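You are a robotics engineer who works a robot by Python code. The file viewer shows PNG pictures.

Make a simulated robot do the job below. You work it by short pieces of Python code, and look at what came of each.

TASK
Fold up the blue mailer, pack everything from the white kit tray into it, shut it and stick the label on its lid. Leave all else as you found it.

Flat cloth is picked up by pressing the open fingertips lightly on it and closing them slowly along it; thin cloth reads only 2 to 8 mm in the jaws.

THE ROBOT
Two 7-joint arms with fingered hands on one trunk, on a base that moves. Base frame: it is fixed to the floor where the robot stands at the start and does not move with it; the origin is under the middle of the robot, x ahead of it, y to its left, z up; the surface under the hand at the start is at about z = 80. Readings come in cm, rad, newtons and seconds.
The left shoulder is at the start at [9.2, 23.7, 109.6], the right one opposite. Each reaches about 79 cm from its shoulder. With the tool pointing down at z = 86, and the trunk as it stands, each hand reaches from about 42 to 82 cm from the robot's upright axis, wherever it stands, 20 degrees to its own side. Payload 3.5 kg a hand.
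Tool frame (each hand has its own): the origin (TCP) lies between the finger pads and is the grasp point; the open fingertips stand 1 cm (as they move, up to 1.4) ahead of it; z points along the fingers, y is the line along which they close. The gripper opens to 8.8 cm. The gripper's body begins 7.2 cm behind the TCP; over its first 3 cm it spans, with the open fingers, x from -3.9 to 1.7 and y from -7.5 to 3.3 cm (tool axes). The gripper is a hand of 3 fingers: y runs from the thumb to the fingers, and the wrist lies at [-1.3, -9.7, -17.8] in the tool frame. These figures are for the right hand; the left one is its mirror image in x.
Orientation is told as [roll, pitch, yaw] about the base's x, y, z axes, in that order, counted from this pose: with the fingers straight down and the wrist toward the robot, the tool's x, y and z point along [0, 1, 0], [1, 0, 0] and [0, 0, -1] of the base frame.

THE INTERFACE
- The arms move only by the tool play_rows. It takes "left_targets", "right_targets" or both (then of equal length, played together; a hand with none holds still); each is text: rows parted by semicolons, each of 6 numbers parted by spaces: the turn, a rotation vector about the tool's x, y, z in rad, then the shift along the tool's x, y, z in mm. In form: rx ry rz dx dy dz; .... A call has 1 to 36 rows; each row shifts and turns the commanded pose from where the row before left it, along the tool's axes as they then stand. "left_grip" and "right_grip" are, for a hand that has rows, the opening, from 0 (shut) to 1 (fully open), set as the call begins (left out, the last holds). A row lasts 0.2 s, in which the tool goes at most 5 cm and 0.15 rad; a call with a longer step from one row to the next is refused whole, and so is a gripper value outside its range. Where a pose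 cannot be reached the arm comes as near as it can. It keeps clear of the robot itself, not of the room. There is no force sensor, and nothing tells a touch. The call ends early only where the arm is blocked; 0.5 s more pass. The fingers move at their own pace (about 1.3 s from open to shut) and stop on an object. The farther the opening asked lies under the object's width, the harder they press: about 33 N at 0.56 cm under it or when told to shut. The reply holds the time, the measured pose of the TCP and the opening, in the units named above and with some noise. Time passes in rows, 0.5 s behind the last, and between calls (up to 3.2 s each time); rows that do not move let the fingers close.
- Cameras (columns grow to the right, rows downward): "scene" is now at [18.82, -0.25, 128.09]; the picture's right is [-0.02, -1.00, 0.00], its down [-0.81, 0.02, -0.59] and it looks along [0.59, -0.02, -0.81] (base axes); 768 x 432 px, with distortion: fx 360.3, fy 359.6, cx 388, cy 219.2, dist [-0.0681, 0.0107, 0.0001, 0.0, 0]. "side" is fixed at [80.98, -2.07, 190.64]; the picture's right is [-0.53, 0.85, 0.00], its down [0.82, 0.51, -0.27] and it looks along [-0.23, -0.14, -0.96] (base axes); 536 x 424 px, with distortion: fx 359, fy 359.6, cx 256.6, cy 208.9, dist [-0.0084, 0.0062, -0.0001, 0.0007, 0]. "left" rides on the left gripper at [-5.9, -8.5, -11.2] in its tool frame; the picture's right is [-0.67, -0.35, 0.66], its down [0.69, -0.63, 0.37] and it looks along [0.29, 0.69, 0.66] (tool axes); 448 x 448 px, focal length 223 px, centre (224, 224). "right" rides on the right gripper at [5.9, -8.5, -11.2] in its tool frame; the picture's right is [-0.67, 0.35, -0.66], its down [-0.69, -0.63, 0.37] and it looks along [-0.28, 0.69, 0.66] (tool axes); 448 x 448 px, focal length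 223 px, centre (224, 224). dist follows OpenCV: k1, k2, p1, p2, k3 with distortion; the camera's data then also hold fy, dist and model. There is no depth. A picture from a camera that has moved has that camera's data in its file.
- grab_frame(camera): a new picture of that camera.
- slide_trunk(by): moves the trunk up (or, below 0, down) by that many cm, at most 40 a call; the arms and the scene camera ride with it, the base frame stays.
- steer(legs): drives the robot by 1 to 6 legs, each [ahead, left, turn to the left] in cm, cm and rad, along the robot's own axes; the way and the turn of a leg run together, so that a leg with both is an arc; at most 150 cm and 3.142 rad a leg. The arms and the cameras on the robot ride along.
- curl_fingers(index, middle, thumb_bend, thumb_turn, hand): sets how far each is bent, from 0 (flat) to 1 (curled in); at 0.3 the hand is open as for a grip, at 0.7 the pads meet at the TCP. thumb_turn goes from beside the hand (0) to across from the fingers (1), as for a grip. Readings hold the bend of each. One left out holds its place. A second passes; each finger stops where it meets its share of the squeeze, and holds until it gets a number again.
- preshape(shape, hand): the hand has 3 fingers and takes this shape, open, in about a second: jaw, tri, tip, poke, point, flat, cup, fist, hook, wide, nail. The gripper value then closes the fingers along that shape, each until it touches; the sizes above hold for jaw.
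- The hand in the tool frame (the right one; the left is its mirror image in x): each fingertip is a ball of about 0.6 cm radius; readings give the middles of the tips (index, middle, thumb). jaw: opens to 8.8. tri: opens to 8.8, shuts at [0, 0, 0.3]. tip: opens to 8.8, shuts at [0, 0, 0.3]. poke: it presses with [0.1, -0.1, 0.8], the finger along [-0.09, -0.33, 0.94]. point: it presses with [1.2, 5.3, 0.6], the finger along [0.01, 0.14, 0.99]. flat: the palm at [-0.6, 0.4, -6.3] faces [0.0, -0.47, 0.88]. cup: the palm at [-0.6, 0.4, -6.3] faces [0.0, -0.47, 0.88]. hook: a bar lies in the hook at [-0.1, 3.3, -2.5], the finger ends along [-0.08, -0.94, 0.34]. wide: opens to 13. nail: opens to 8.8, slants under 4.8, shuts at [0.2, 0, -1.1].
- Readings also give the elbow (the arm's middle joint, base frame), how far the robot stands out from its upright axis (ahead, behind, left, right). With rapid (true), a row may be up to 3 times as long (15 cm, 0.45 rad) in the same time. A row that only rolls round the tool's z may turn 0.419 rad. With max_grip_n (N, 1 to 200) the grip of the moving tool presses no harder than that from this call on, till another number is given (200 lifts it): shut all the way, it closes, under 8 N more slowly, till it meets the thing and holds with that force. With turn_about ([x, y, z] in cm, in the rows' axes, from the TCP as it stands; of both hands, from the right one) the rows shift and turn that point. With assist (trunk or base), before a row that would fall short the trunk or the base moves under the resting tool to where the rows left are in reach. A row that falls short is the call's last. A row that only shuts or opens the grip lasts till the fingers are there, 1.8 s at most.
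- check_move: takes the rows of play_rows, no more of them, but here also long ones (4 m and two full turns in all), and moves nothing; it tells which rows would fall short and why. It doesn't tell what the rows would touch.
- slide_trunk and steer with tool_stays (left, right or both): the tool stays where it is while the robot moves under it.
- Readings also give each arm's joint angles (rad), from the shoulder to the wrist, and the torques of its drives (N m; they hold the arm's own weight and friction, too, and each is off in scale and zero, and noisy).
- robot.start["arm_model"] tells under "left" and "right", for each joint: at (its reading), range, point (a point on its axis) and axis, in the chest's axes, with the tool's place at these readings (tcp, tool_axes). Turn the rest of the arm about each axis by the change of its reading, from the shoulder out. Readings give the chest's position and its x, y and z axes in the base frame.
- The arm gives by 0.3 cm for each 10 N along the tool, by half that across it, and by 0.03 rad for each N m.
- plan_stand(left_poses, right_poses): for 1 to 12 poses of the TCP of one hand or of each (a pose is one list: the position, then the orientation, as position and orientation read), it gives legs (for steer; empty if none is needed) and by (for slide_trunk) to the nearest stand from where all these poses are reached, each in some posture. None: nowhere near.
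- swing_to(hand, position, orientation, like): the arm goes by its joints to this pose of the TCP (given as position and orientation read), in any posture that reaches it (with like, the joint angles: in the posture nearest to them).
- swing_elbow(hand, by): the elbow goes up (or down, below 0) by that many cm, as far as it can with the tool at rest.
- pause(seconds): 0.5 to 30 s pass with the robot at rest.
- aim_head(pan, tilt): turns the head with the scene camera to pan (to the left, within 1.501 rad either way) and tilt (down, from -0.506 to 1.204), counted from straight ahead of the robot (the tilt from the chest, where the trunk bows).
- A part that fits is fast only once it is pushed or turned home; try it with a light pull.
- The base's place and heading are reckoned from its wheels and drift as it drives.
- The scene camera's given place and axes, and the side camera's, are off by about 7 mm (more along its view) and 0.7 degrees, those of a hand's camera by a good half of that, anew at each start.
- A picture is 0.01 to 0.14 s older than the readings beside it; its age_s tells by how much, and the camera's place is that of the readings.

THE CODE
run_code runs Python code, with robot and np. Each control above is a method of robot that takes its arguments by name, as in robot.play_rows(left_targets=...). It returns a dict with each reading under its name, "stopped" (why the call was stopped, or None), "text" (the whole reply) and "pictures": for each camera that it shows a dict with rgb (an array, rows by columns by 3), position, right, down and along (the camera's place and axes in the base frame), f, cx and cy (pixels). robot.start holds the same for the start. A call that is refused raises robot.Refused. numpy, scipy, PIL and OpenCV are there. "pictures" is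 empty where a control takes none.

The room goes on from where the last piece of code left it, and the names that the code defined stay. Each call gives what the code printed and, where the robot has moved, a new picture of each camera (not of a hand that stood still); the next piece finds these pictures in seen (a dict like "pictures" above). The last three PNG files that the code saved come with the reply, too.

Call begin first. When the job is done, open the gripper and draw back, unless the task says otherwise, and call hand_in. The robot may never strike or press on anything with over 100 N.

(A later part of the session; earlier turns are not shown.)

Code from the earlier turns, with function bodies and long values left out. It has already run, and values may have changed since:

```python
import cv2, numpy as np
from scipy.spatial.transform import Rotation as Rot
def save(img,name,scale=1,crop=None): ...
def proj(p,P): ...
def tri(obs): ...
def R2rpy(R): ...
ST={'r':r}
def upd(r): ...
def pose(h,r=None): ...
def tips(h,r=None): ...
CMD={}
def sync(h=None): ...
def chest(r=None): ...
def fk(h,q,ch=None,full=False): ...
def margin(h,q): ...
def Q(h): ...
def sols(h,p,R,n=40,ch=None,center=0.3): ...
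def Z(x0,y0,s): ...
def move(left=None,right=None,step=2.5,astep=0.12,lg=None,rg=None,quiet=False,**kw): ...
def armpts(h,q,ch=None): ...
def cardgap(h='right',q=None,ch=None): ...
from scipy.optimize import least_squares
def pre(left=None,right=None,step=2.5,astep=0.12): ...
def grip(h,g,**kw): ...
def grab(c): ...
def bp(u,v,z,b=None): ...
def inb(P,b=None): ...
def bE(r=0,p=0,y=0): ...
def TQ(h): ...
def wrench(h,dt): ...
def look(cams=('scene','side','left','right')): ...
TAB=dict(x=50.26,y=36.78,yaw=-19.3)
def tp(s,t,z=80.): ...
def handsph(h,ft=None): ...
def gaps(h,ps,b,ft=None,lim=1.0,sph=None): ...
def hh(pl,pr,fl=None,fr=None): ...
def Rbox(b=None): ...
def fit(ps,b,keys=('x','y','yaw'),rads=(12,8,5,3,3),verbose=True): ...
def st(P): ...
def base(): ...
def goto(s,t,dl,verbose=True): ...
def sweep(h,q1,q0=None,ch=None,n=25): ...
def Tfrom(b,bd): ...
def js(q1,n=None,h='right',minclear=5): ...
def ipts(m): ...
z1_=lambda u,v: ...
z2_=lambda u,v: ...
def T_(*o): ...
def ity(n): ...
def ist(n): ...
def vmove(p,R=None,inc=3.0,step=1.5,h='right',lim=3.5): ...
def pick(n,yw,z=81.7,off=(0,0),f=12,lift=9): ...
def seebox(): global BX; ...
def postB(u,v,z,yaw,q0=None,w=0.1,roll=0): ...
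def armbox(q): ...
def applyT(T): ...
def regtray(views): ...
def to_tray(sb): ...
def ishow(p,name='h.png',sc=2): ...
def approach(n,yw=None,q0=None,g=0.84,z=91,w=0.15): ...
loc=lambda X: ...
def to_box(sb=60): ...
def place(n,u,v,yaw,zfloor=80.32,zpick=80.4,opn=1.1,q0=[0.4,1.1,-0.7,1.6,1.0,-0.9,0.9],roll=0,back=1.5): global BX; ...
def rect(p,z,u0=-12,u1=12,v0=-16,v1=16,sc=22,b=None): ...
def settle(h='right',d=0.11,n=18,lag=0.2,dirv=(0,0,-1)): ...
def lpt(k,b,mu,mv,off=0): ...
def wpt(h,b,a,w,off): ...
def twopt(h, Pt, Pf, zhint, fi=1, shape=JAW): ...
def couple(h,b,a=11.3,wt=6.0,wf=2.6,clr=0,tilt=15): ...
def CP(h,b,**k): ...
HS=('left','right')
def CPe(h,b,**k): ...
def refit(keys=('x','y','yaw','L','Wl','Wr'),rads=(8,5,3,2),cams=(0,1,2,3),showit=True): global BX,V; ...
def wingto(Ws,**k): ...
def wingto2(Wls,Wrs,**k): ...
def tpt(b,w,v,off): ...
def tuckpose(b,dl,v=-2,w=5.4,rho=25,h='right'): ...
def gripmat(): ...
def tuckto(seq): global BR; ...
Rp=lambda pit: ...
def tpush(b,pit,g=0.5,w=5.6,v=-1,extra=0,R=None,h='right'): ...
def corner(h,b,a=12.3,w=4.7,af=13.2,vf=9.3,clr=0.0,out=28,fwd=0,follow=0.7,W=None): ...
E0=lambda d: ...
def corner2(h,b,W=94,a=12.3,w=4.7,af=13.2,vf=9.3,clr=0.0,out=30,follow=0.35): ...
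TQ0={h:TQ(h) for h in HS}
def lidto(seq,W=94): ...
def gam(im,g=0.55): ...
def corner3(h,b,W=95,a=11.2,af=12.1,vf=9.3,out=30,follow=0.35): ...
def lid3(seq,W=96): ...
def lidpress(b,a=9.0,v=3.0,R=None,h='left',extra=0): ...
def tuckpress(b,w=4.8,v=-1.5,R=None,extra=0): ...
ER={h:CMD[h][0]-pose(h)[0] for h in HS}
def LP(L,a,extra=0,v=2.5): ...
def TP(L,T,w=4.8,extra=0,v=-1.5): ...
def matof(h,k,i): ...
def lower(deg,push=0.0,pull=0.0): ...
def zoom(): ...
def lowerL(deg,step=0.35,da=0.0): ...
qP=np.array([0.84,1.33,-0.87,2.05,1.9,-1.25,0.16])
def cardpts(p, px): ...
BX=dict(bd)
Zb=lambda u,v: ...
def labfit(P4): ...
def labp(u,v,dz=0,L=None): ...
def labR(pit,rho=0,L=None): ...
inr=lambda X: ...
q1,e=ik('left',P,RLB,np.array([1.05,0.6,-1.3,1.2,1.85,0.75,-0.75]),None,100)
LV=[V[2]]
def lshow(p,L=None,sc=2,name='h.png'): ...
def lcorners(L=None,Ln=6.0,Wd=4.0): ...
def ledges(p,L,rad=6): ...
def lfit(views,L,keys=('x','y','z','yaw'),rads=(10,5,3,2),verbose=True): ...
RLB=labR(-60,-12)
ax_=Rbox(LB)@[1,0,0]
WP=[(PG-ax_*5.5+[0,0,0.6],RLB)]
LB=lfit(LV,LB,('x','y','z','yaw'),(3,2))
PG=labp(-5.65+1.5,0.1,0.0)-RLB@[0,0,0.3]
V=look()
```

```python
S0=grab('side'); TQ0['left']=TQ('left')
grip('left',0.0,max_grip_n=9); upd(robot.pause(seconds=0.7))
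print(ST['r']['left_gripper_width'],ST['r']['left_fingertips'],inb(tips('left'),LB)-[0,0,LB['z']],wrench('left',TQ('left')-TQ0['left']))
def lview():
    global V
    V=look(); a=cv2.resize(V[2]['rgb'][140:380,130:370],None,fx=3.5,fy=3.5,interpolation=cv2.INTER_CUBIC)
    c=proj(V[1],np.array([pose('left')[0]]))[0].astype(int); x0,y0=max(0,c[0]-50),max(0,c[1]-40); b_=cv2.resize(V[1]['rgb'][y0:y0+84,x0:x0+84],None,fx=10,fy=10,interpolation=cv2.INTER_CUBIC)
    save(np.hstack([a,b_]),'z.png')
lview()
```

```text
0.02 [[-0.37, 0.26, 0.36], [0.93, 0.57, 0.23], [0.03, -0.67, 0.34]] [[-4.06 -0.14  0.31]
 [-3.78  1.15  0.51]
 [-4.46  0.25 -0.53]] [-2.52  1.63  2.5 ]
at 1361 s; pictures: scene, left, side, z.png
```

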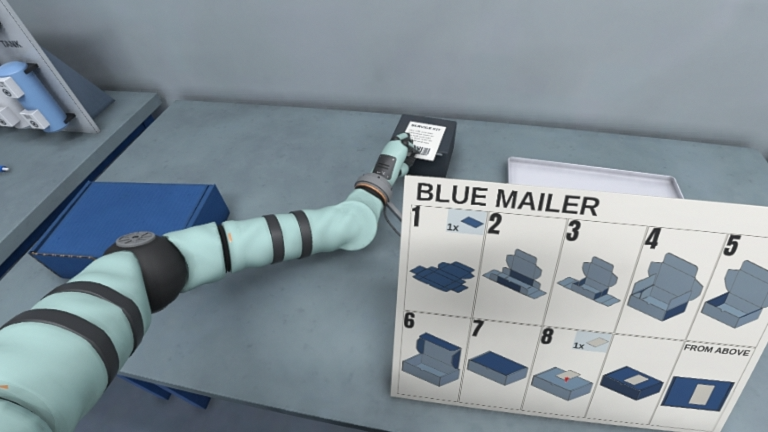

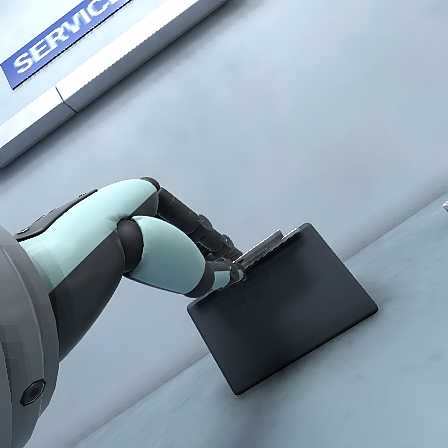

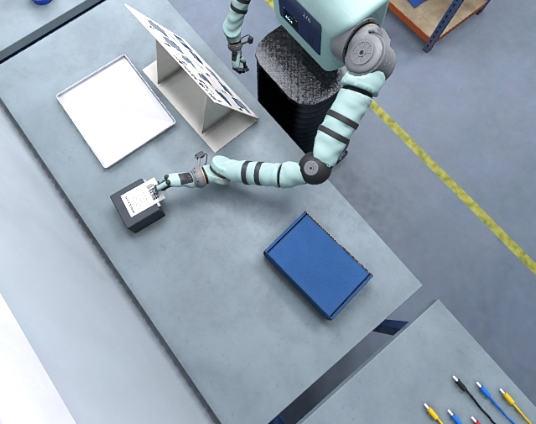

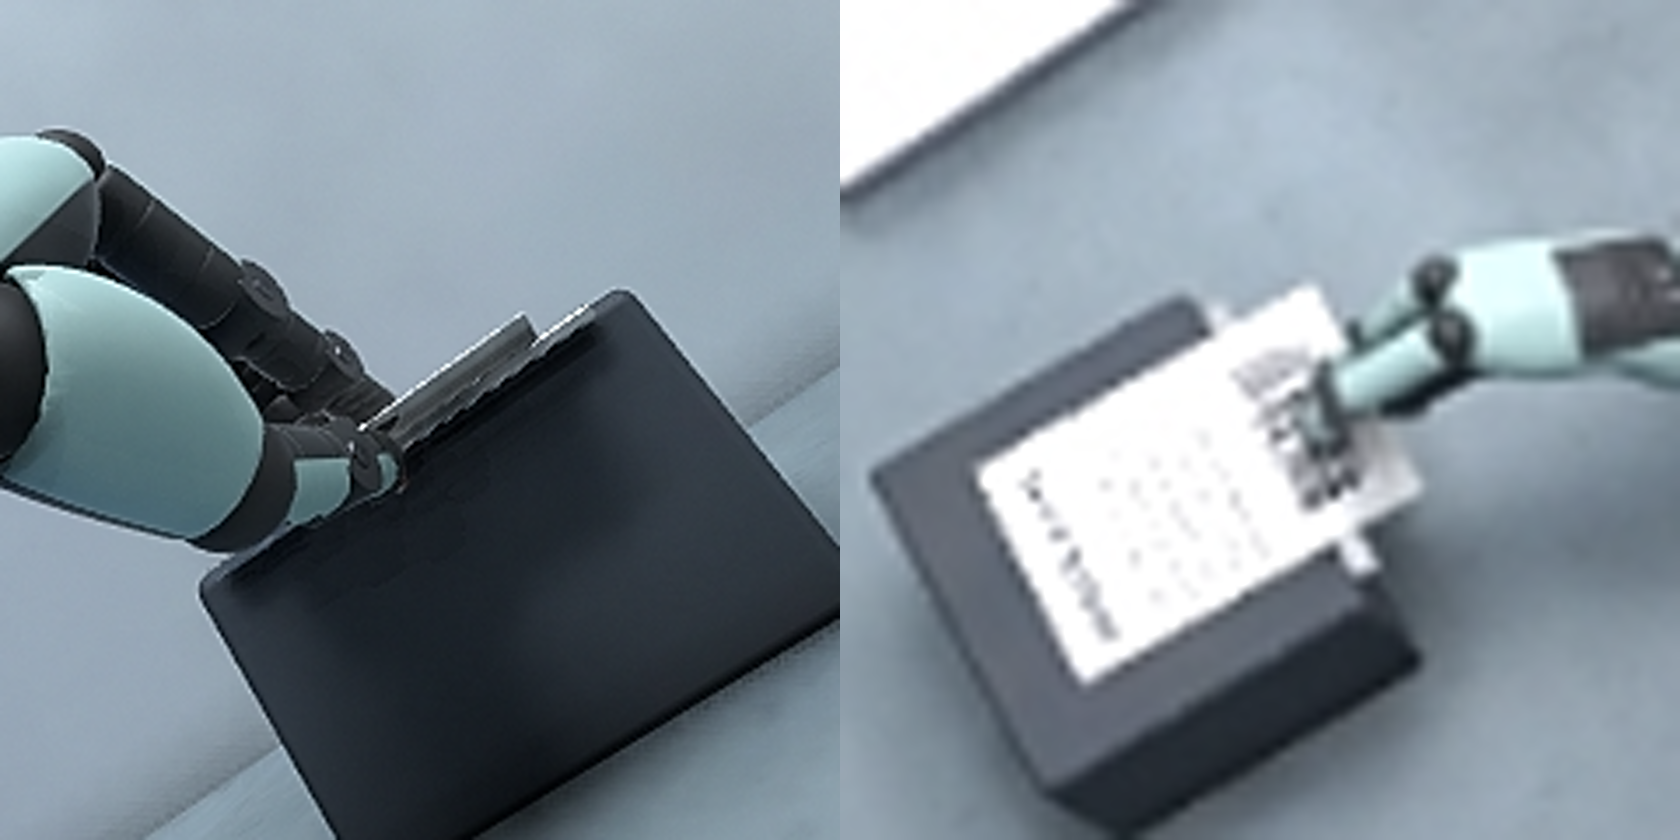

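```python
t0=TQ('left')
move(left=[CMD['left'][0]-ax_*1.3+[0,0,0.7]],step=0.25,quiet=True); print(Rbox(LB).T@wrench('left',TQ('left')-t0),pose('left')[0]-CMD['left'][0]+ER['left'],ST['r']['left_fingertips'])
lview(); lfit([V[1]],LB,('x','y','yaw'),(5,3,2)); lfit([S0],LB,('x','y','yaw'),(5,3,2));
```

```text
[ 5.41 -1.53 -2.74] [-0.   -0.06 -0.14] [[-0.47, 0.21, 0.23], [0.88, 0.54, 0.24], [0.03, -0.67, 0.34]]
{'x': 73.83, 'y': -29.54, 'z': 87.84, 'yaw': -11.76, 'hl': 5.65, 'hw': 3.8} [46] med 0.24
{'x': 75.17, 'y': -29.47, 'z': 87.84, 'yaw': -11.3, 'hl': 5.65, 'hw': 3.8} [48] med 0.23
at 1362 s; pictures: scene, left, side, z.png
```

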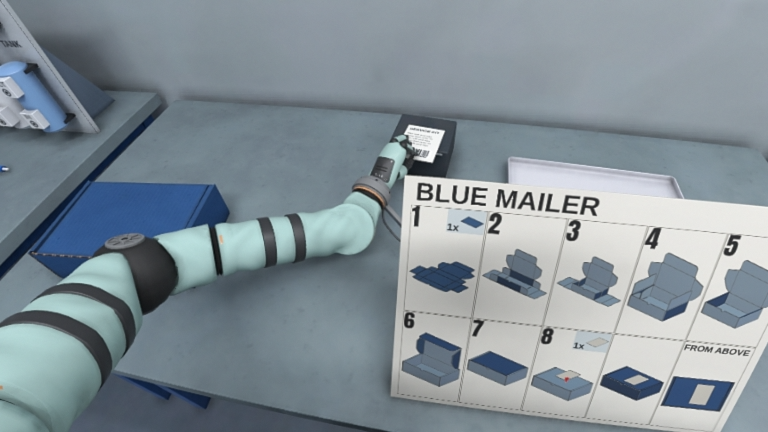

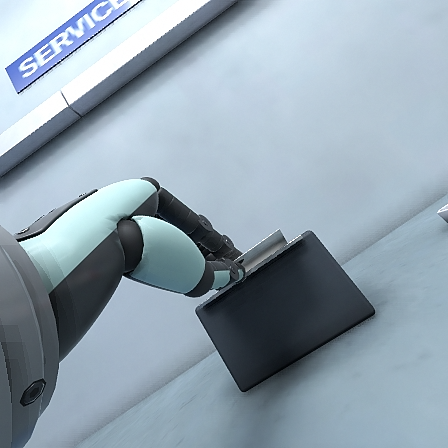

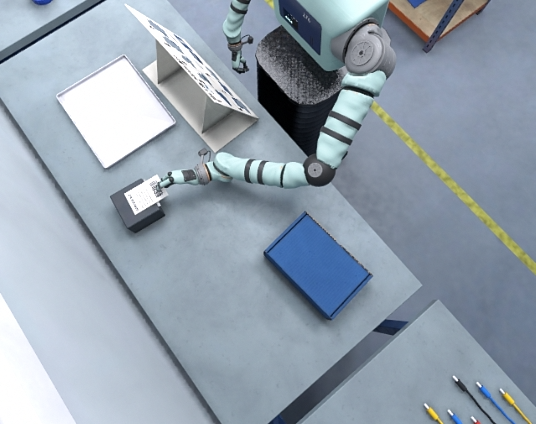

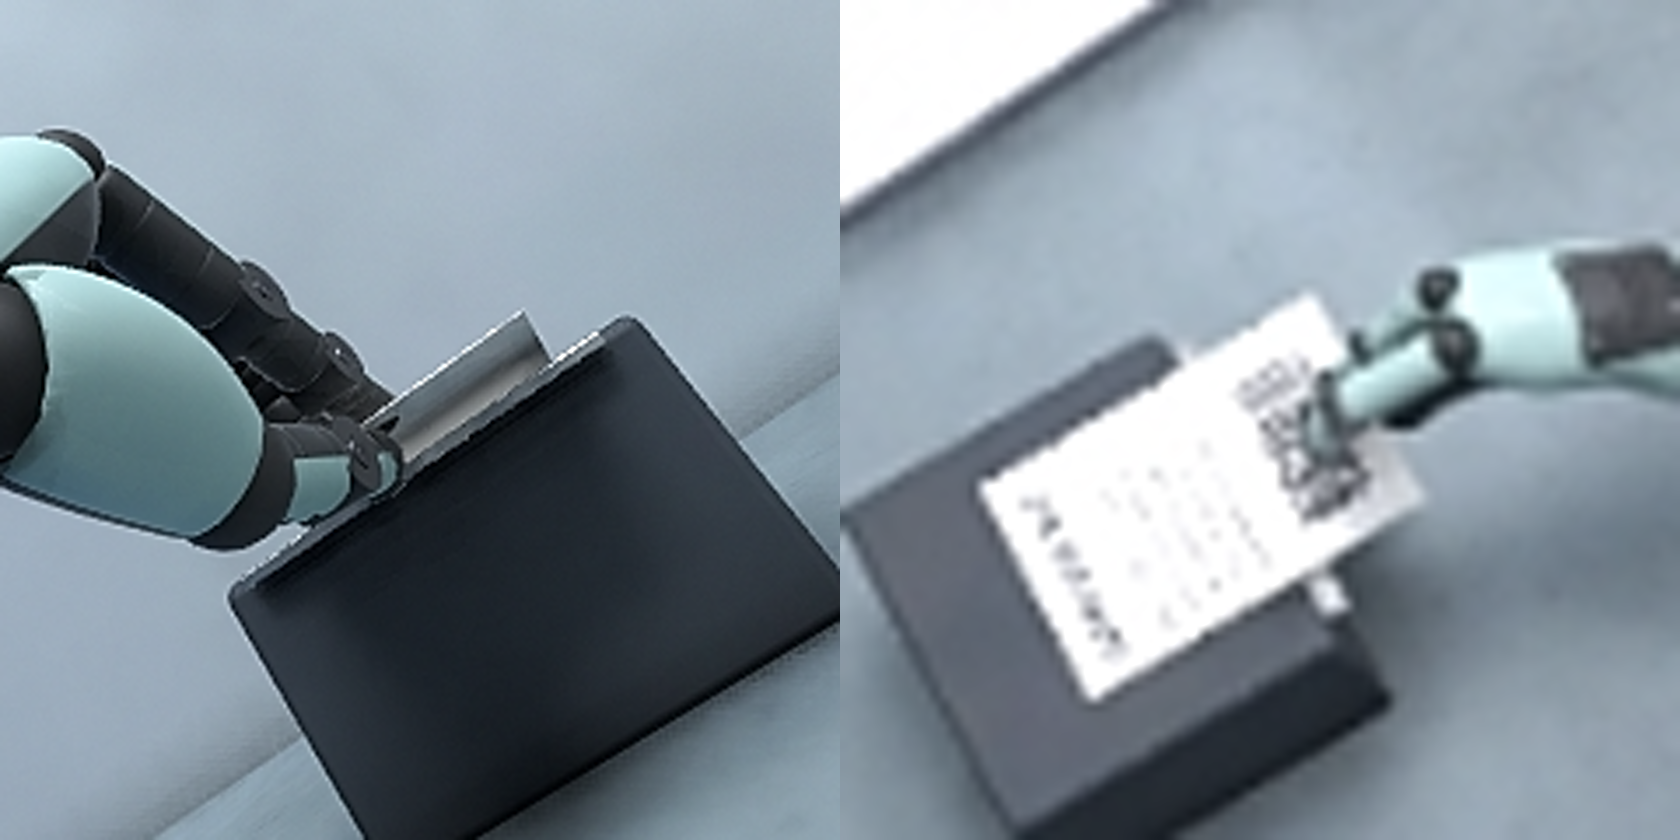

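```python
WP=[CMD['left'][0]-ax_*1.5+[0,0,3],CMD['left'][0]-ax_*3+Rbox(LB)@[0,2,0]+[0,0,10]]; pre(left=WP)
move(left=WP,step=0.7); upd(robot.pause(seconds=1)); print(ST['r']['left_fingertips']); lview()
```

```text
pre left maxerr 0.00 min margin 0.61 card 7.6 qend [ 1.14  0.91 -1.17  1.76  2.25  1.   -1.42]
left at [ 66.38 -25.5   98.47] err [ 0.13  0.15 -0.11] rot err [-0.1 -0.2  0. ] w 0.02 elb [34.29, 7.96, 103.7] mg 0.62
[[-0.47, 0.21, 0.23], [0.93, 0.49, 0.17], [-0.05, -0.6, 0.12]]
at 1367 s; pictures: scene, left, side, z.png
```

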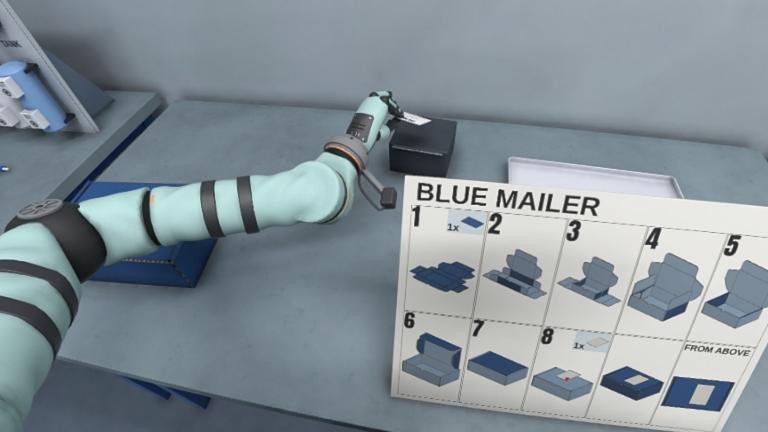

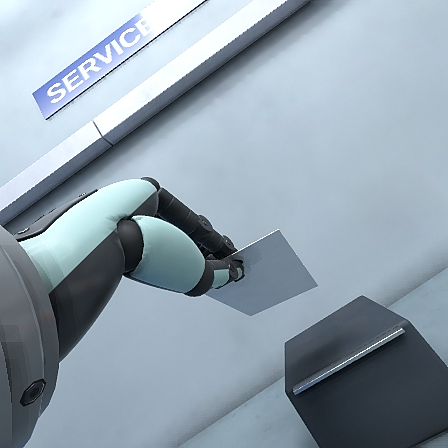

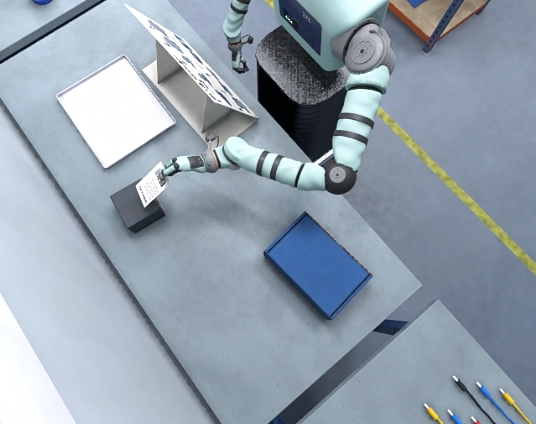

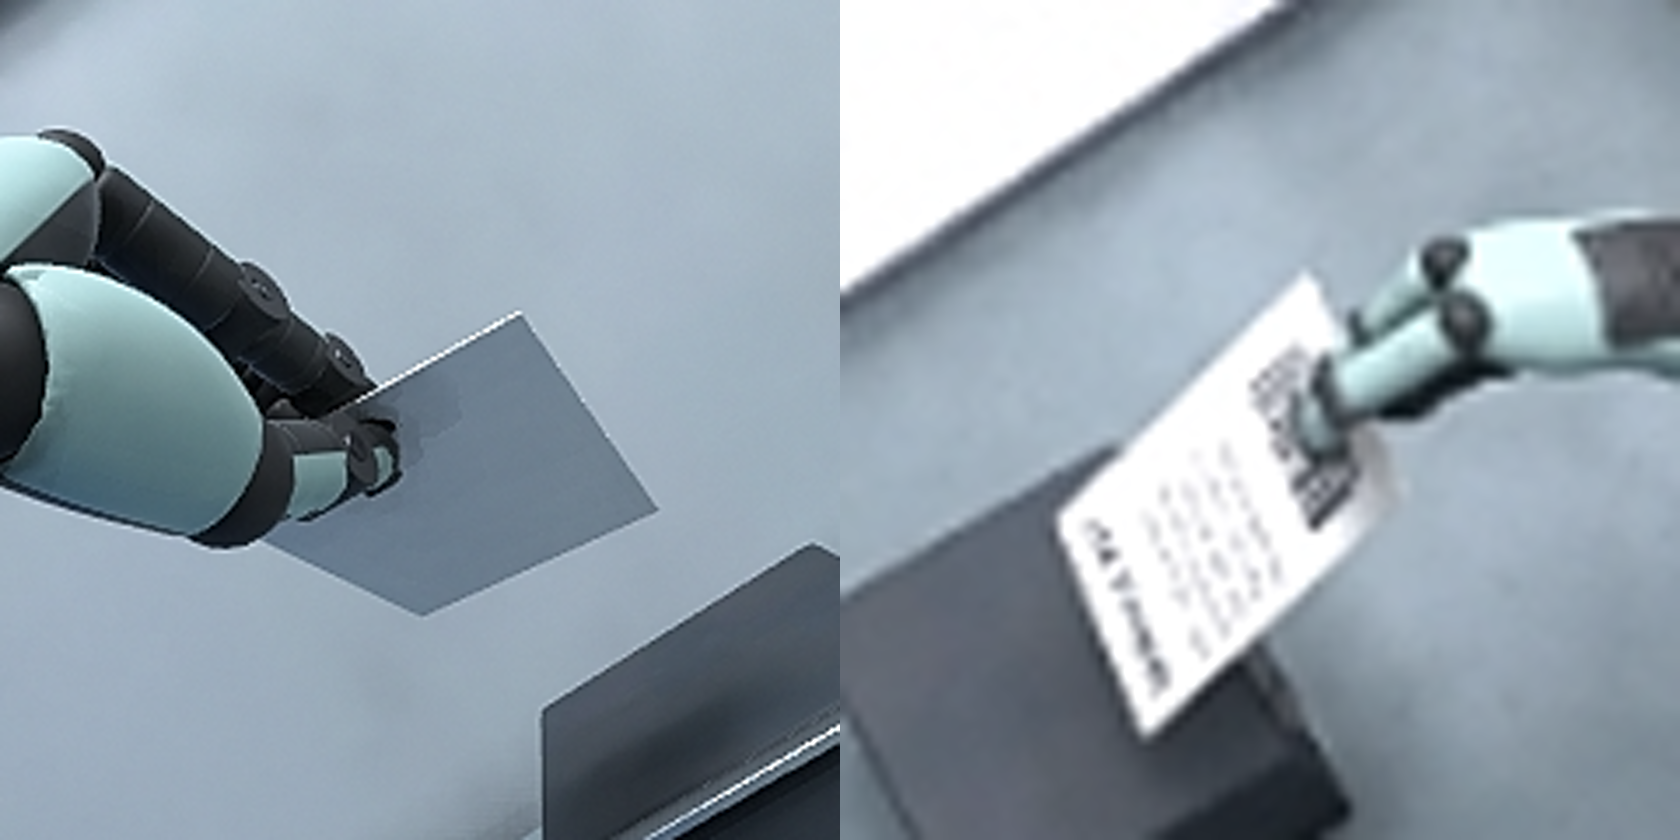

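```python
Za=Z(130,140,3.5); c=proj(V[1],np.array([pose('left')[0]]))[0].astype(int); Zs=Z(max(0,c[0]-50),max(0,c[1]-40),10); Zb=lambda u,v:Zs(u-840,v)
obsL={1:Za(523,314),2:Za(659,510),3:Za(424,617)}; edgeL=[(0,Za(340,410)),(3,Za(270,545))]
obsS={1:Zb(1306,268),2:Zb(1054,515),3:Zb(1143,739),0:Zb(1402,490)}
for i in (1,2,3): X,r=tri([(V[2],*obsL[i]),(V[1],*obsS[i])]); print(i,inb(X,LB),np.round(r,2))
def solveL(L0,obs,edges,wt=None):
    keys=('x','y','z','yaw','pitch','roll')
    def f(x):
        L=dict(L0,**dict(zip(keys,x))); C=lcorners(L); r=[]
        for p,o,w in obs:
            X=proj(p,C)
            for i,uv in o.items(): r+=list(w*(X[i]-uv))
        for p,E_ in edges:
            X=proj(p,C)
            for i,uv in E_: a,b=X[i],X[(i+1)%4]; d=(b-a)/np.linalg.norm(b-a); r.append(d[0]*(uv-a)[1]-d[1]*(uv-a)[0])
        return np.array(r)
    so=least_squares(f,[L0.get(k,0) for k in keys]); L=dict(L0,**dict(zip(keys,map(float,so.x)))); print({k:round(v,2) for k,v in L.items()},np.abs(so.fun).max().round(2)); return L
def Lframe(L):
    T=np.eye(4); T[:3,:3]=Rot.from_euler('ZYX',[L['yaw'],L.get('pitch',0),L.get('roll',0)],degrees=True).as_matrix(); T[:3,3]=[L['x'],L['y'],L['z']]; return T
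def Hframe(ps): T=np.eye(4); T[:3,:3]=ps[1]; T[:3,3]=ps[0]; return T
L0=dict(LB,x=70,y=-26.5,z=96,pitch=25)
LH=solveL(L0,[(V[2],obsL,1.0)],[(V[2],edgeL)]); LH2=solveL(L0,[(V[2],obsL,1.0),(V[1],obsS,0.5)],[(V[2],edgeL)])
for L in (LH,LH2): print('tips in label frame',(np.linalg.inv(Lframe(L))@np.c_[tips('left'),np.ones(3)].T).T[:,:3])
```

```text
1 [-9.74 -1.94 98.57] [0.09 0.09]
2 [ 0.16 -2.08 92.85] [0.1 0.1]
3 [ 1.    5.56 93.73] [0.03 0.03]
{'x': 70.29, 'y': -26.6, 'z': 96.17, 'yaw': -12.17, 'hl': 5.65, 'hw': 3.8, 'pitch': 30.2, 'roll': 8.44} 0.57
{'x': 70.45, 'y': -26.62, 'z': 96.16, 'yaw': -12.06, 'hl': 5.65, 'hw': 3.8, 'pitch': 30.4, 'roll': 8.23} 0.73
tips in label frame [[-4.56 -0.19  0.21]
 [-4.35  1.23  0.28]
 [-4.58  0.12 -0.66]]
tips in label frame [[-4.7  -0.2   0.12]
 [-4.49  1.21  0.2 ]
 [-4.72  0.1  -0.74]]
at 1367 s; pictures: none, as the robot has not moved
```

```python
LM=dict(LH,**{k:(LH[k]+LH2[k])/2 for k in ('x','y','z','yaw','pitch','roll')})
TREL=np.linalg.inv(Hframe(pose('left')))@Lframe(LM); print(TREL.round(2))
move(left=[CMD['left'][0]+tp(-7,-2,2)-tp(0,0,0)],step=1.2)
upd(robot.slide_trunk(by=11)); sync(); print(chest()[0],pose('left')[0],st(pose('left')[0]),cardgap('left'))
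goto(74,-42,0); goto(37,-42,0); upd(robot.aim_head(pan=0.15,tilt=0.85))
V=look(); bx=fit([V[0]],BX,('x','y','yaw'),(14,10,6,3)); bd=fit([V[1]],BX,('x','y','yaw'),(8,5,3)); BX=dict(bd); applyT(Tfrom(bx,bd)); print(base(),st(pose('left')[0]),ST['r']['left_fingertips'])
```

```text
[[ 0.2   0.97 -0.15  0.65]
 [-0.01  0.15  0.99  0.03]
 [ 0.98 -0.19  0.04  4.73]
 [ 0.    0.    0.    1.  ]]
left at [ 65.16 -18.21 100.56] err [ 0.19  0.27 -0.02] rot err [-0.2 -0.2 -0.1] w 0.02 elb [31.05, 13.62, 106.51] mg 0.60
[ -2.1  -29.1  123.77] [ 65.23 -18.25 111.35] [60.9 38.9] 9.29919574315516
base [ 74.03 -42.28   0.49]
base [ 37.04 -42.01   0.54]
{'x': 50.67, 'y': 21.22, 'yaw': 1.16, 'F': 89.92, 'z': 80.3, 'B': 90.07, 'Sl': 90.0, 'Sr': 90.0, 'L': 90.0, 'EFl': 90.0, 'EFr': 90.0, 'EBl': 90.0, 'EBr': 90.0, 'T': 90.0, 'Wl': 88.0, 'Wr': 88.0, 'Il': 180.0, 'Ir': 180.0} n [213] med 0.58
{'x': 51.55, 'y': 20.24, 'yaw': 0.16, 'F': 89.92, 'z': 80.3, 'B': 90.07, 'Sl': 90.0, 'Sr': 90.0, 'L': 90.0, 'EFl': 90.0, 'EFr': 90.0, 'EBl': 90.0, 'EBr': 90.0, 'T': 90.0, 'Wl': 88.0, 'Wr': 88.0, 'Il': 180.0, 'Ir': 180.0} n [230] med 0.65
[ 36.86 -41.27  -0.45] [19.2 23.3] [[-0.5, 0.19, 0.31], [0.95, 0.42, 0.14], [0.11, -0.6, 0.19]]
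at 1377 s; pictures: scene, right, left, side
```

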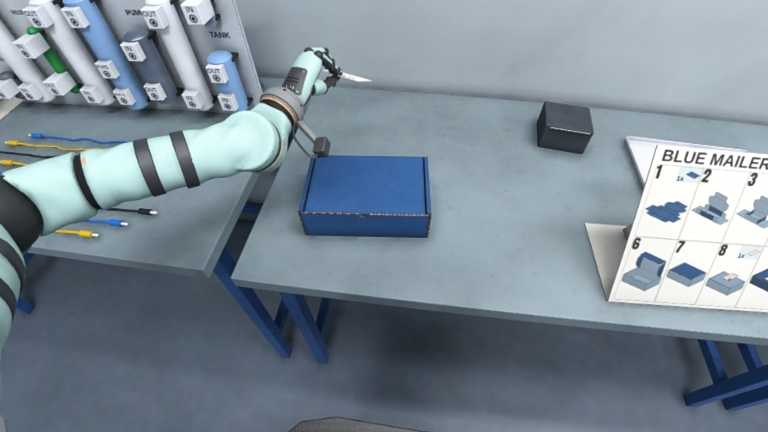

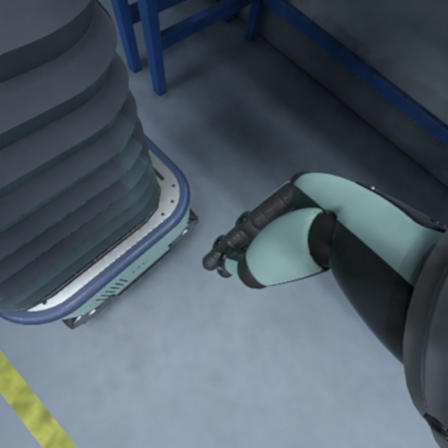

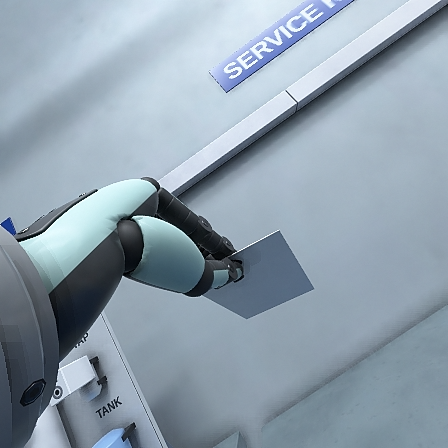

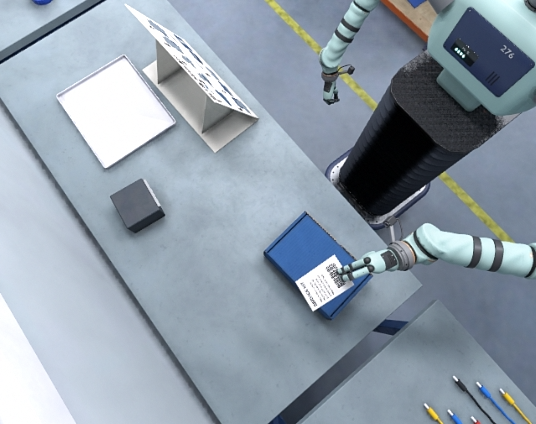

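```python
def tablegap(h,q1,q0=None,n=40):
    q0=Q(h) if q0 is None else q0; N,C,r=handsph(h); g=1e9
    for t in np.linspace(0,1,n):
        q=q0+(q1-q0)*t; p,R=fk(h,q); Pa,ra=armpts(h,q); X=np.vstack([p+C@R.T,Pa[8:]]); rr=np.r_[r,ra[8:]]; Y=inb(X,TAB)
        g=min(g,(np.hypot(np.maximum(0,-Y[:,0]),np.maximum(0,Y[:,2]-82))-rr).min())
    return g
print(tablegap('right',qP)); sweep('right',qP)
ZL=88.1; UT,VT=0.0,-2.05
def handfor(th,gap,back=0.0):
    # hand pose with the flat label pitched th, its far edge 'gap' above its place
    Rl=Rot.from_euler('ZYX',[BX['yaw'],th,0],degrees=True).as_matrix(); far=bp(UT+5.65-back,VT,ZL+gap); T=np.eye(4); T[:3,:3]=Rl; T[:3,3]=far-Rl@[5.65,0,0]
    H=T@np.linalg.inv(TREL); return (H[:3,3],H[:3,:3])
LP_=8.45
def laid(th,phi):
    p,R=handfor(th,0); d=lambda a:Rbox()@[-LP_*np.cos(np.radians(a)),0,LP_*np.sin(np.radians(a))]
    return (p+d(phi)-d(th),R)
for th in (30,38):
    for phi in (8,4):
        ps=laid(th,phi); print(th,phi,np.degrees(R2rpy(Rbox().T@ps[1])).round(),inb(ps[0],BX),{k:v for k,v in gaps('left',ps,BX,None,1.5).items()})
c0,C0=chest(); ps=laid(34,6)
for dt in (0,4,8):
    ch=(c0+tp(0,dt,0)-tp(0,0,0),C0); print('dt',dt)
    for q in sols('left',ps[0],ps[1],25,ch)[:3]: print('  L',q,'%.2f'%margin('left',q))
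    for q in sols('right',bp(2,-2,89),bE(0,-10,55),25,ch)[:2]: print('  R',q,'%.2f'%margin('right',q))
print(Q('left'))
```

```text
1.719048658554442
sweep s,t,z [ 57. -40.  57.] [ 84.   2. 124.] card 9.5 box 25.9
30 8 [-26. -59.  17.] [-4.48 -1.78 90.16] {'thumb/F': 0.8, 'middletip/L': 1.5, 'thumb/L': 0.5, 'thumbtip/L': 0.7, 'thumb/T': 0.6}
30 4 [-26. -59.  17.] [-4.54 -1.78 89.57] {'thumb/F': 0.3, 'index/L': 1.2, 'indextip/L': 0.9, 'middle/L': 1.3, 'middletip/L': 0.9, 'thumb/L': 0.0, 'thumbtip/L': 0.2, 'thumb/T': 0.1}
38 8 [-23. -52.  14.] [-4.34 -1.78 90.39] {'thumb/L': 1.0, 'thumbtip/L': 1.0, 'thumb/T': 1.3}
38 4 [-23. -52.  14.] [-4.4  -1.78 89.8 ] {'thumb/F': 1.1, 'index/L': 1.4, 'indextip/L': 1.1, 'middle/L': 1.5, 'middletip/L': 1.0, 'thumb/L': 0.4, 'thumbtip/L': 0.4, 'thumb/T': 0.7}
dt 0
  L [ 0.61  0.44 -1.06  1.35  1.69  1.22 -1.31] 0.84
  L [ 0.43  0.28 -0.73  1.34 -1.1  -0.93  2.31] 0.69
  L [ 0.24 -0.19 -0.07  1.33  0.83  0.31 -0.92] 0.21
dt 4
  L [ 0.72  0.56 -1.34  1.51  1.73  1.54 -1.37] 0.96
  L [ 0.48  0.45 -0.99  1.51  1.62  1.23 -1.4 ] 0.85
  L [ 0.33  0.32 -0.76  1.5  -1.08 -0.99  2.26] 0.72
dt 8
  L [ 0.58  0.57 -1.27  1.65  1.63  1.56 -1.47] 0.87
  L [ 0.23  0.34 -0.78  1.63 -1.09 -1.03  2.23] 0.74
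  L [ 1.32  0.42 -2.25  1.64  0.55 -2.34 -2.66] 0.32
  R [ 1.25  0.13 -1.26  0.74  1.76 -0.61 -0.3 ] 0.54
  R [ 1.21  0.12 -1.14  0.73 -1.83  0.67  2.5 ] 0.50
[ 1.    1.02 -1.12  1.71  2.25  0.79 -1.23]
at 1377 s; pictures: none, as the robot has not moved
```

```python
qI=np.array([-0.1,1.45,-0.8,1.9,1.8,-1.0,-0.1]); g1,g2=tablegap('right',qI),tablegap('right',qP,qI); print(g1,g2); sweep('right',qI); sweep('right',qP,qI)
if min(g1,g2)>6:
    js(qI,minclear=6); js(qP,minclear=6)
    goto(31,-33,0); upd(robot.aim_head(pan=0.1,tilt=0.92))
    V=look(); bx=fit([V[0],V[3]],BX,('x','y','yaw'),(10,6,3)); bd=fit([V[1]],BX,('x','y','yaw'),(5,3)); BX=dict(bd); applyT(Tfrom(bx,bd)); print(base())
```

```text
19.667767398617904 9.785561779575746
sweep s,t,z [ 68. -40.  57.] [ 88. -18. 101.] card 23.9 box 51.2
sweep s,t,z [ 57. -32.  77.] [ 88.   2. 124.] card 15.4 box 27.8
sweep s,t,z [ 68. -40.  57.] [ 88. -18. 101.] card 23.9 box 51.2
at [ 76.9 -30.3] 77.89 q [-0.11  1.47 -0.8   1.92  1.8  -0.98 -0.1 ] card 25.1
sweep s,t,z [ 57. -32.  77.] [ 88.   2. 124.] card 15.3 box 27.7
at [61.2 -2. ] 99.0 q [ 0.82  1.33 -0.86  2.06  1.89 -1.25  0.16] card 17.4
base [ 30.65 -33.11   0.18]
{'x': 50.82, 'y': 21.94, 'yaw': 1.75, 'F': 89.92, 'z': 80.3, 'B': 90.07, 'Sl': 90.0, 'Sr': 90.0, 'L': 90.0, 'EFl': 90.0, 'EFr': 90.0, 'EBl': 90.0, 'EBr': 90.0, 'T': 90.0, 'Wl': 88.0, 'Wr': 88.0, 'Il': 180.0, 'Ir': 180.0} n [180, 199] med 0.52
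{'x': 50.51, 'y': 21.17, 'yaw': 1.73, 'F': 89.92, 'z': 80.3, 'B': 90.07, 'Sl': 90.0, 'Sr': 90.0, 'L': 90.0, 'EFl': 90.0, 'EFr': 90.0, 'EBl': 90.0, 'EBr': 90.0, 'T': 90.0, 'Wl': 88.0, 'Wr': 88.0, 'Il': 180.0, 'Ir': 180.0} n [232] med 0.5
[ 31.44 -33.38   0.15]
at 1384 s; pictures: scene, right, left, side
```

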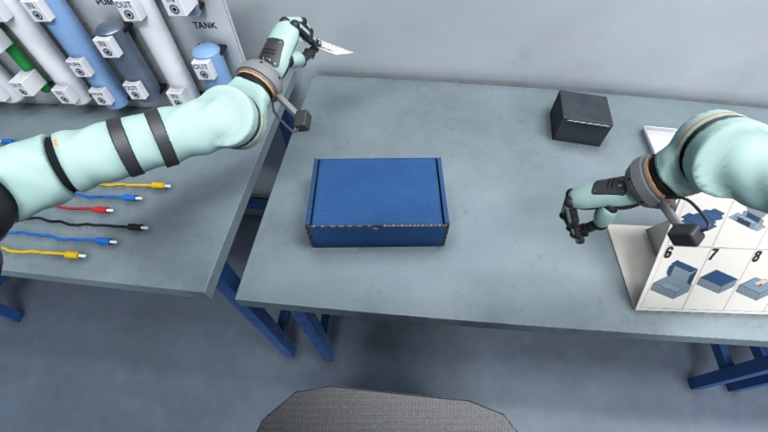

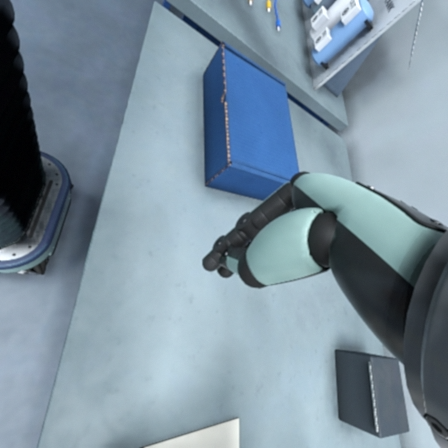

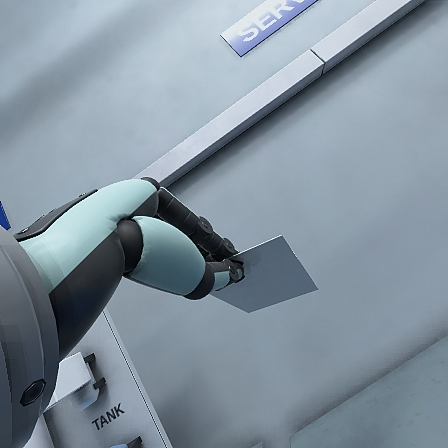

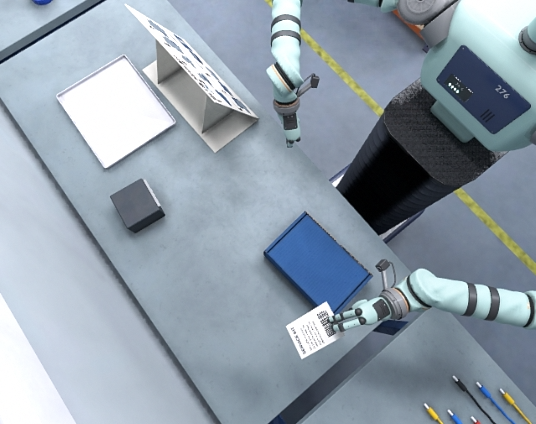

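```python
BX=dict(bx)
ps=handfor(32,4.5); WPl=[(ps[0]+Rbox()@[2,4,6],ps[1]),ps]; RR=bE(0,-10,62); WPr=[(bp(-4,-22,100),RR),(bp(2,-17,96),RR)]
pre(left=WPl,right=WPr); print(hh(WPl[-1],WPr[-1]))
move(left=WPl,right=WPr,step=1.6,astep=0.08); ER={h:CMD[h][0]-pose(h)[0] for h in HS}
V=look()
def fromT(T,L=LB):
    e=Rot.from_matrix(T[:3,:3]).as_euler('ZYX',degrees=True); return dict(L,x=T[0,3],y=T[1,3],z=T[2,3],yaw=e[0],pitch=e[1],roll=e[2])
LH=fromT(Hframe(pose('left'))@TREL)
def lshow4(L,name='h.png'):
    ims=[]
    for p in V:
        C=proj(p,lcorners(L)); c=C.mean(0); r=max(35,np.abs(C-c).max()*1.35); sc=440/r/2*2/1; M=np.float32([[sc/2*1,0,0],[0,1,0]])
        s=230/r; M=np.float32([[s,0,230-s*c[0]],[0,s,230-s*c[1]]]); im=cv2.warpAffine(p['rgb'],M,(460,460),flags=cv2.INTER_CUBIC)
        cv2.polylines(im,[((C*s+M[:,2])*8).astype(np.int32)],True,(255,0,0),1,cv2.LINE_AA,3)
        Ct=proj(p,lcorners(dict(LB,x=bp(UT,VT,0)[0],y=bp(UT,VT,0)[1],z=ZL,yaw=BX['yaw'],pitch=0,roll=0))); cv2.polylines(im,[((Ct*s+M[:,2])*8).astype(np.int32)],True,(0,255,0),1,cv2.LINE_AA,3); ims.append(im)
    save(np.hstack(ims),name)
lshow4(LH)
```

```text
pre left maxerr 0.00 min margin 0.54 card 38.9 qend [ 0.71  0.49 -1.25  1.78  1.68  1.71 -1.76]
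pre right maxerr 0.00 min margin 0.52 card 10.5 qend [ 1.01  0.63 -0.81  1.18  1.92 -1.12 -0.47]
(13.7, 'indextip', 'middle')
left at [47.43 20.03 98.04] err [-0.2  -0.04  0.02] rot err [ 0.2 -0.1 -0. ] w 0.02 elb [21.21, 50.57, 102.33] mg 0.72
right at [53.26  4.87 96.01] err [-0.08 -0.14  0.01] rot err [ 0.   0.2 -0.2] w 0.01 elb [22.27, -18.88, 112.62] mg 0.95
at 1388 s; pictures: scene, right, left, side, h.png
```

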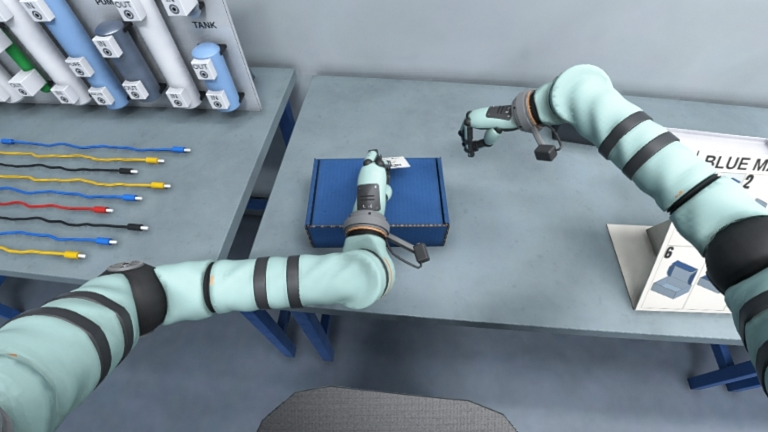

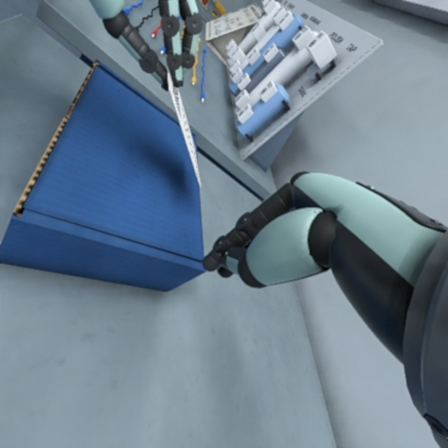

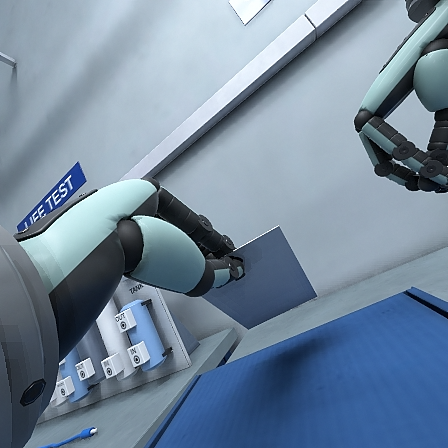

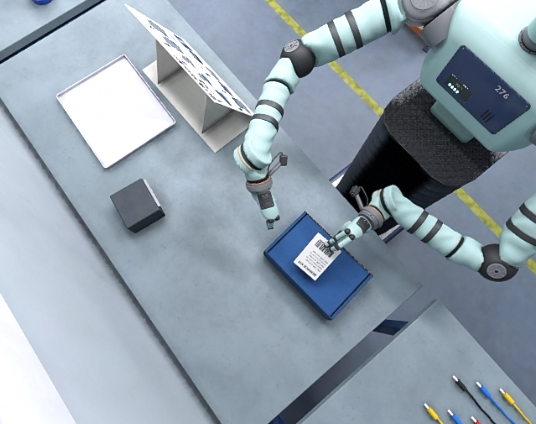

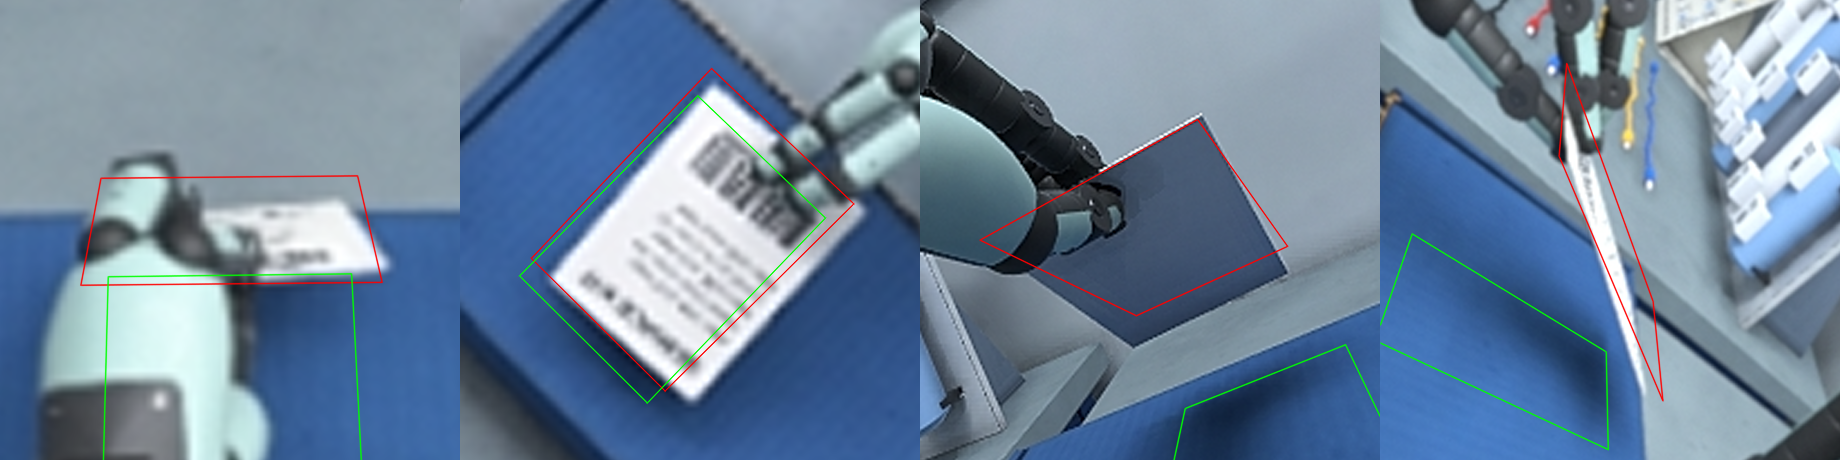

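```python
_ledges=ledges
def gedges(p,L,rad):
    g=cv2.GaussianBlur(p['rgb'].astype(np.float32),(0,0),0.6); C=proj(p,lcorners(L)); c=C.mean(0); out=[]
    for i,(t0_,t1_) in ((0,(0.62,0.97)),(1,(0.05,0.95)),(2,(0.05,0.95)),(3,(0.05,0.4))):
        a,b=C[i],C[(i+1)%4]; d=b-a; n=np.array([d[1],-d[0]])/np.linalg.norm(d); n*=np.sign(n@(a-c))
        for t in np.linspace(t0_,t1_,12):
            x=a+d*t; s=np.arange(-rad,rad+0.01,0.25); P=(x+s[:,None]*n).astype(np.float32)
            v=cv2.remap(g,P[None,:,0],P[None,:,1],cv2.INTER_LINEAR)[0]; gr=np.linalg.norm(v[:-4]-v[4:],axis=1); j=int(gr.argmax())
            if gr[j]>14: out.append((i,x+s[j+2]*n))
    return out
def ledges(p,L,rad=6):
    n=Lframe(L)[:3,2]; return _ledges(p,L,rad) if (p['position']-[L['x'],L['y'],L['z']])@n>0 else gedges(p,L,rad)
K6=('x','y','z','yaw','pitch','roll')
LH=solveL(LH,[(V[2],{1:np.array([279,226.]),2:np.array([317,297.]),3:np.array([248,329.])},1.0)],[(V[2],[(0,np.array([240,248.]))])])
LH=lfit([V[1],V[2]],LH,K6,(6,4,2.5)); print(lfit([V[2]],LH,K6,(3,2.5)) and '')
def lrep(L): C=inb(lcorners(L),BX); print('corners NL,NR,FR,FL',C.round(2).tolist(),'yaw rel %.1f'%(L['yaw']-BX['yaw']),'tips',(np.linalg.inv(Lframe(L))@np.c_[tips('left'),np.ones(3)].T).T[:,:3].round(2).tolist())
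lrep(LH); lshow4(LH)
for i in (0,1,2,3): print(i,end=' '); fit([V[i]],BX,('x','y','yaw'),(5,3,2))
```

```text
{'x': 51.55, 'y': 20.12, 'z': 95.12, 'yaw': 6.55, 'hl': 5.65, 'hw': 3.8, 'pitch': 38.66, 'roll': 0.31} 0.32
{'x': 51.44, 'y': 20.1, 'z': 95.14, 'yaw': 6.28, 'hl': 5.65, 'hw': 3.8, 'pitch': 38.19, 'roll': -0.86} [24, 48] med 0.24
{'x': 51.22, 'y': 20.06, 'z': 95.16, 'yaw': 6.01, 'hl': 5.65, 'hw': 3.8, 'pitch': 37.96, 'roll': -0.2} [48] med 0.11

corners NL,NR,FR,FL [[-4.2, 1.57, 98.58], [-3.53, -6.0, 98.67], [5.32, -5.3, 91.69], [4.65, 2.27, 91.6]] yaw rel 4.5 tips [[-4.81, -0.11, 0.06], [-4.5, 1.16, 0.13], [-4.72, 0.23, -0.68]]
0 {'x': 50.77, 'y': 22.03, 'yaw': 1.82, 'F': 89.92, 'z': 80.3, 'B': 90.07, 'Sl': 90.0, 'Sr': 90.0, 'L': 90.0, 'EFl': 90.0, 'EFr': 90.0, 'EBl': 90.0, 'EBr': 90.0, 'T': 90.0, 'Wl': 88.0, 'Wr': 88.0, 'Il': 180.0, 'Ir': 180.0} n [124] med 0.33
1 {'x': 50.91, 'y': 21.96, 'yaw': 1.4, 'F': 89.92, 'z': 80.3, 'B': 90.07, 'Sl': 90.0, 'Sr': 90.0, 'L': 90.0, 'EFl': 90.0, 'EFr': 90.0, 'EBl': 90.0, 'EBr': 90.0, 'T': 90.0, 'Wl': 88.0, 'Wr': 88.0, 'Il': 180.0, 'Ir': 180.0} n [227] med 0.29
2 {'x': 50.81, 'y': 22.14, 'yaw': 1.51, 'F': 89.92, 'z': 80.3, 'B': 90.07, 'Sl': 90.0, 'Sr': 90.0, 'L': 90.0, 'EFl': 90.0, 'EFr': 90.0, 'EBl': 90.0, 'EBr': 90.0, 'T': 90.0, 'Wl': 88.0, 'Wr': 88.0, 'Il': 180.0, 'Ir': 180.0} n [57] med 0.36
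3 {'x': 50.66, 'y': 21.64, 'yaw': 1.5, 'F': 89.92, 'z': 80.3, 'B': 90.07, 'Sl': 90.0, 'Sr': 90.0, 'L': 90.0, 'EFl': 90.0, 'EFr': 90.0, 'EBl': 90.0, 'EBr': 90.0, 'T': 90.0, 'Wl': 88.0, 'Wr': 88.0, 'Il': 180.0, 'Ir': 180.0} n [152] med 0.52
at 1388 s; pictures: h.png
```

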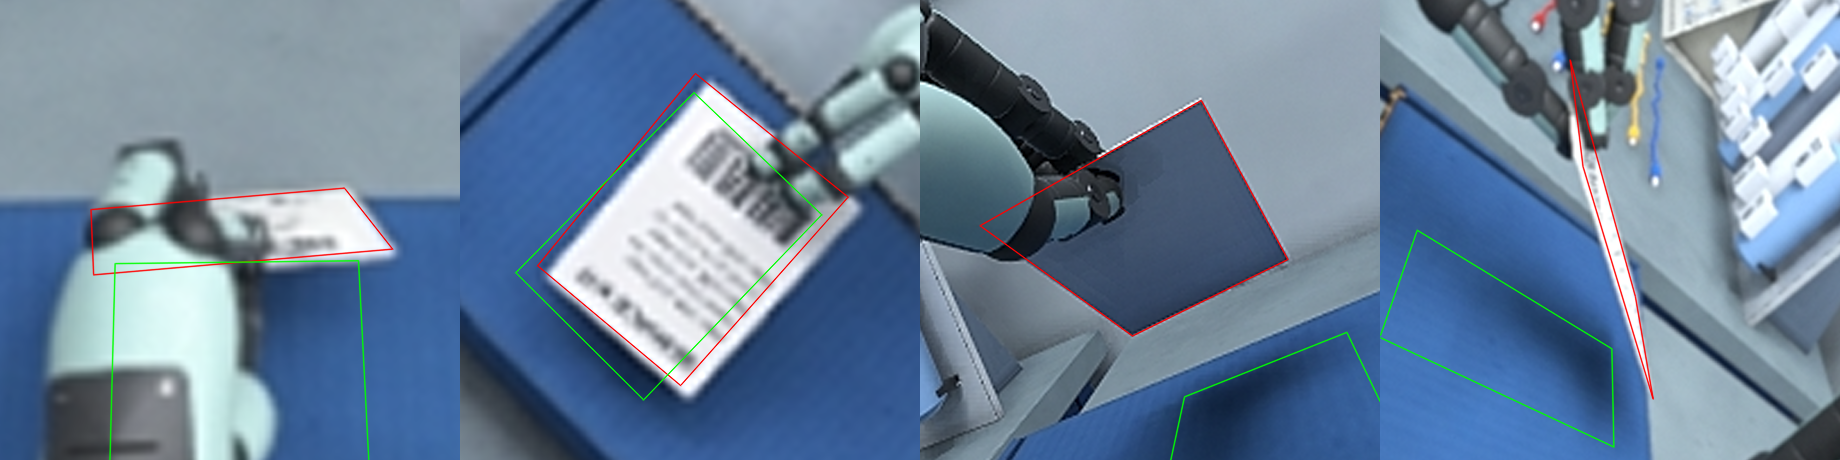

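```python
BX.update(x=50.8,y=21.95,yaw=1.55)
def setrel(L,dn=-0.22):
    global TREL
    T=Lframe(L); T[:3,3]+=dn*T[:3,2]; TREL=np.linalg.inv(Hframe(pose('left')))@T
setrel(LH); ps=handfor(38,1.1); print(np.degrees(R2rpy(Rbox().T@ps[1])))
move(left=[(ps[0]+ER['left'],ps[1])],step=0.6,astep=0.03); ER['left']=CMD['left'][0]-pose('left')[0]
V=look(); LH=fromT(Hframe(pose('left'))@TREL); La=lfit([V[2]],LH,K6,(8,5,3,2.5)); lrep(La); Lb=lfit([V[0],V[1],V[3]],La,('x','y','z','yaw'),(4,3,2)); lrep(Lb); lshow4(Lb)
```

```text
[-23.8  -57.9   10.18]
left at [48.08 20.23 95.62] err [-0.31 -0.01 -0.1 ] rot err [-0.1 -0.3 -0. ] w 0.02 elb [21.42, 51.37, 103.26] mg 0.79
{'x': 52.05, 'y': 20.11, 'z': 92.93, 'yaw': 1.5, 'hl': 5.65, 'hw': 3.8, 'pitch': 37.25, 'roll': 0.78} [48] med 0.12
corners NL,NR,FR,FL [[-3.26, 1.93, 96.4], [-3.33, -5.67, 96.31], [5.66, -5.68, 89.47], [5.73, 1.92, 89.56]] yaw rel -0.1 tips [[-4.66, -0.27, -0.02], [-4.35, 1.01, 0.02], [-4.58, 0.09, -0.67]]
{'x': 52.24, 'y': 19.8, 'z': 92.8, 'yaw': -0.11, 'hl': 5.65, 'hw': 3.8, 'pitch': 37.25, 'roll': 0.78} [30, 20, 37] med 0.34
corners NL,NR,FR,FL [[-2.97, 1.74, 96.26], [-3.25, -5.85, 96.18], [5.74, -6.12, 89.34], [6.02, 1.48, 89.42]] yaw rel -1.7 tips [[-4.88, -0.06, -0.03], [-4.6, 1.22, -0.01], [-4.81, 0.28, -0.68]]
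at 1390 s; pictures: scene, left, side, h.png
```

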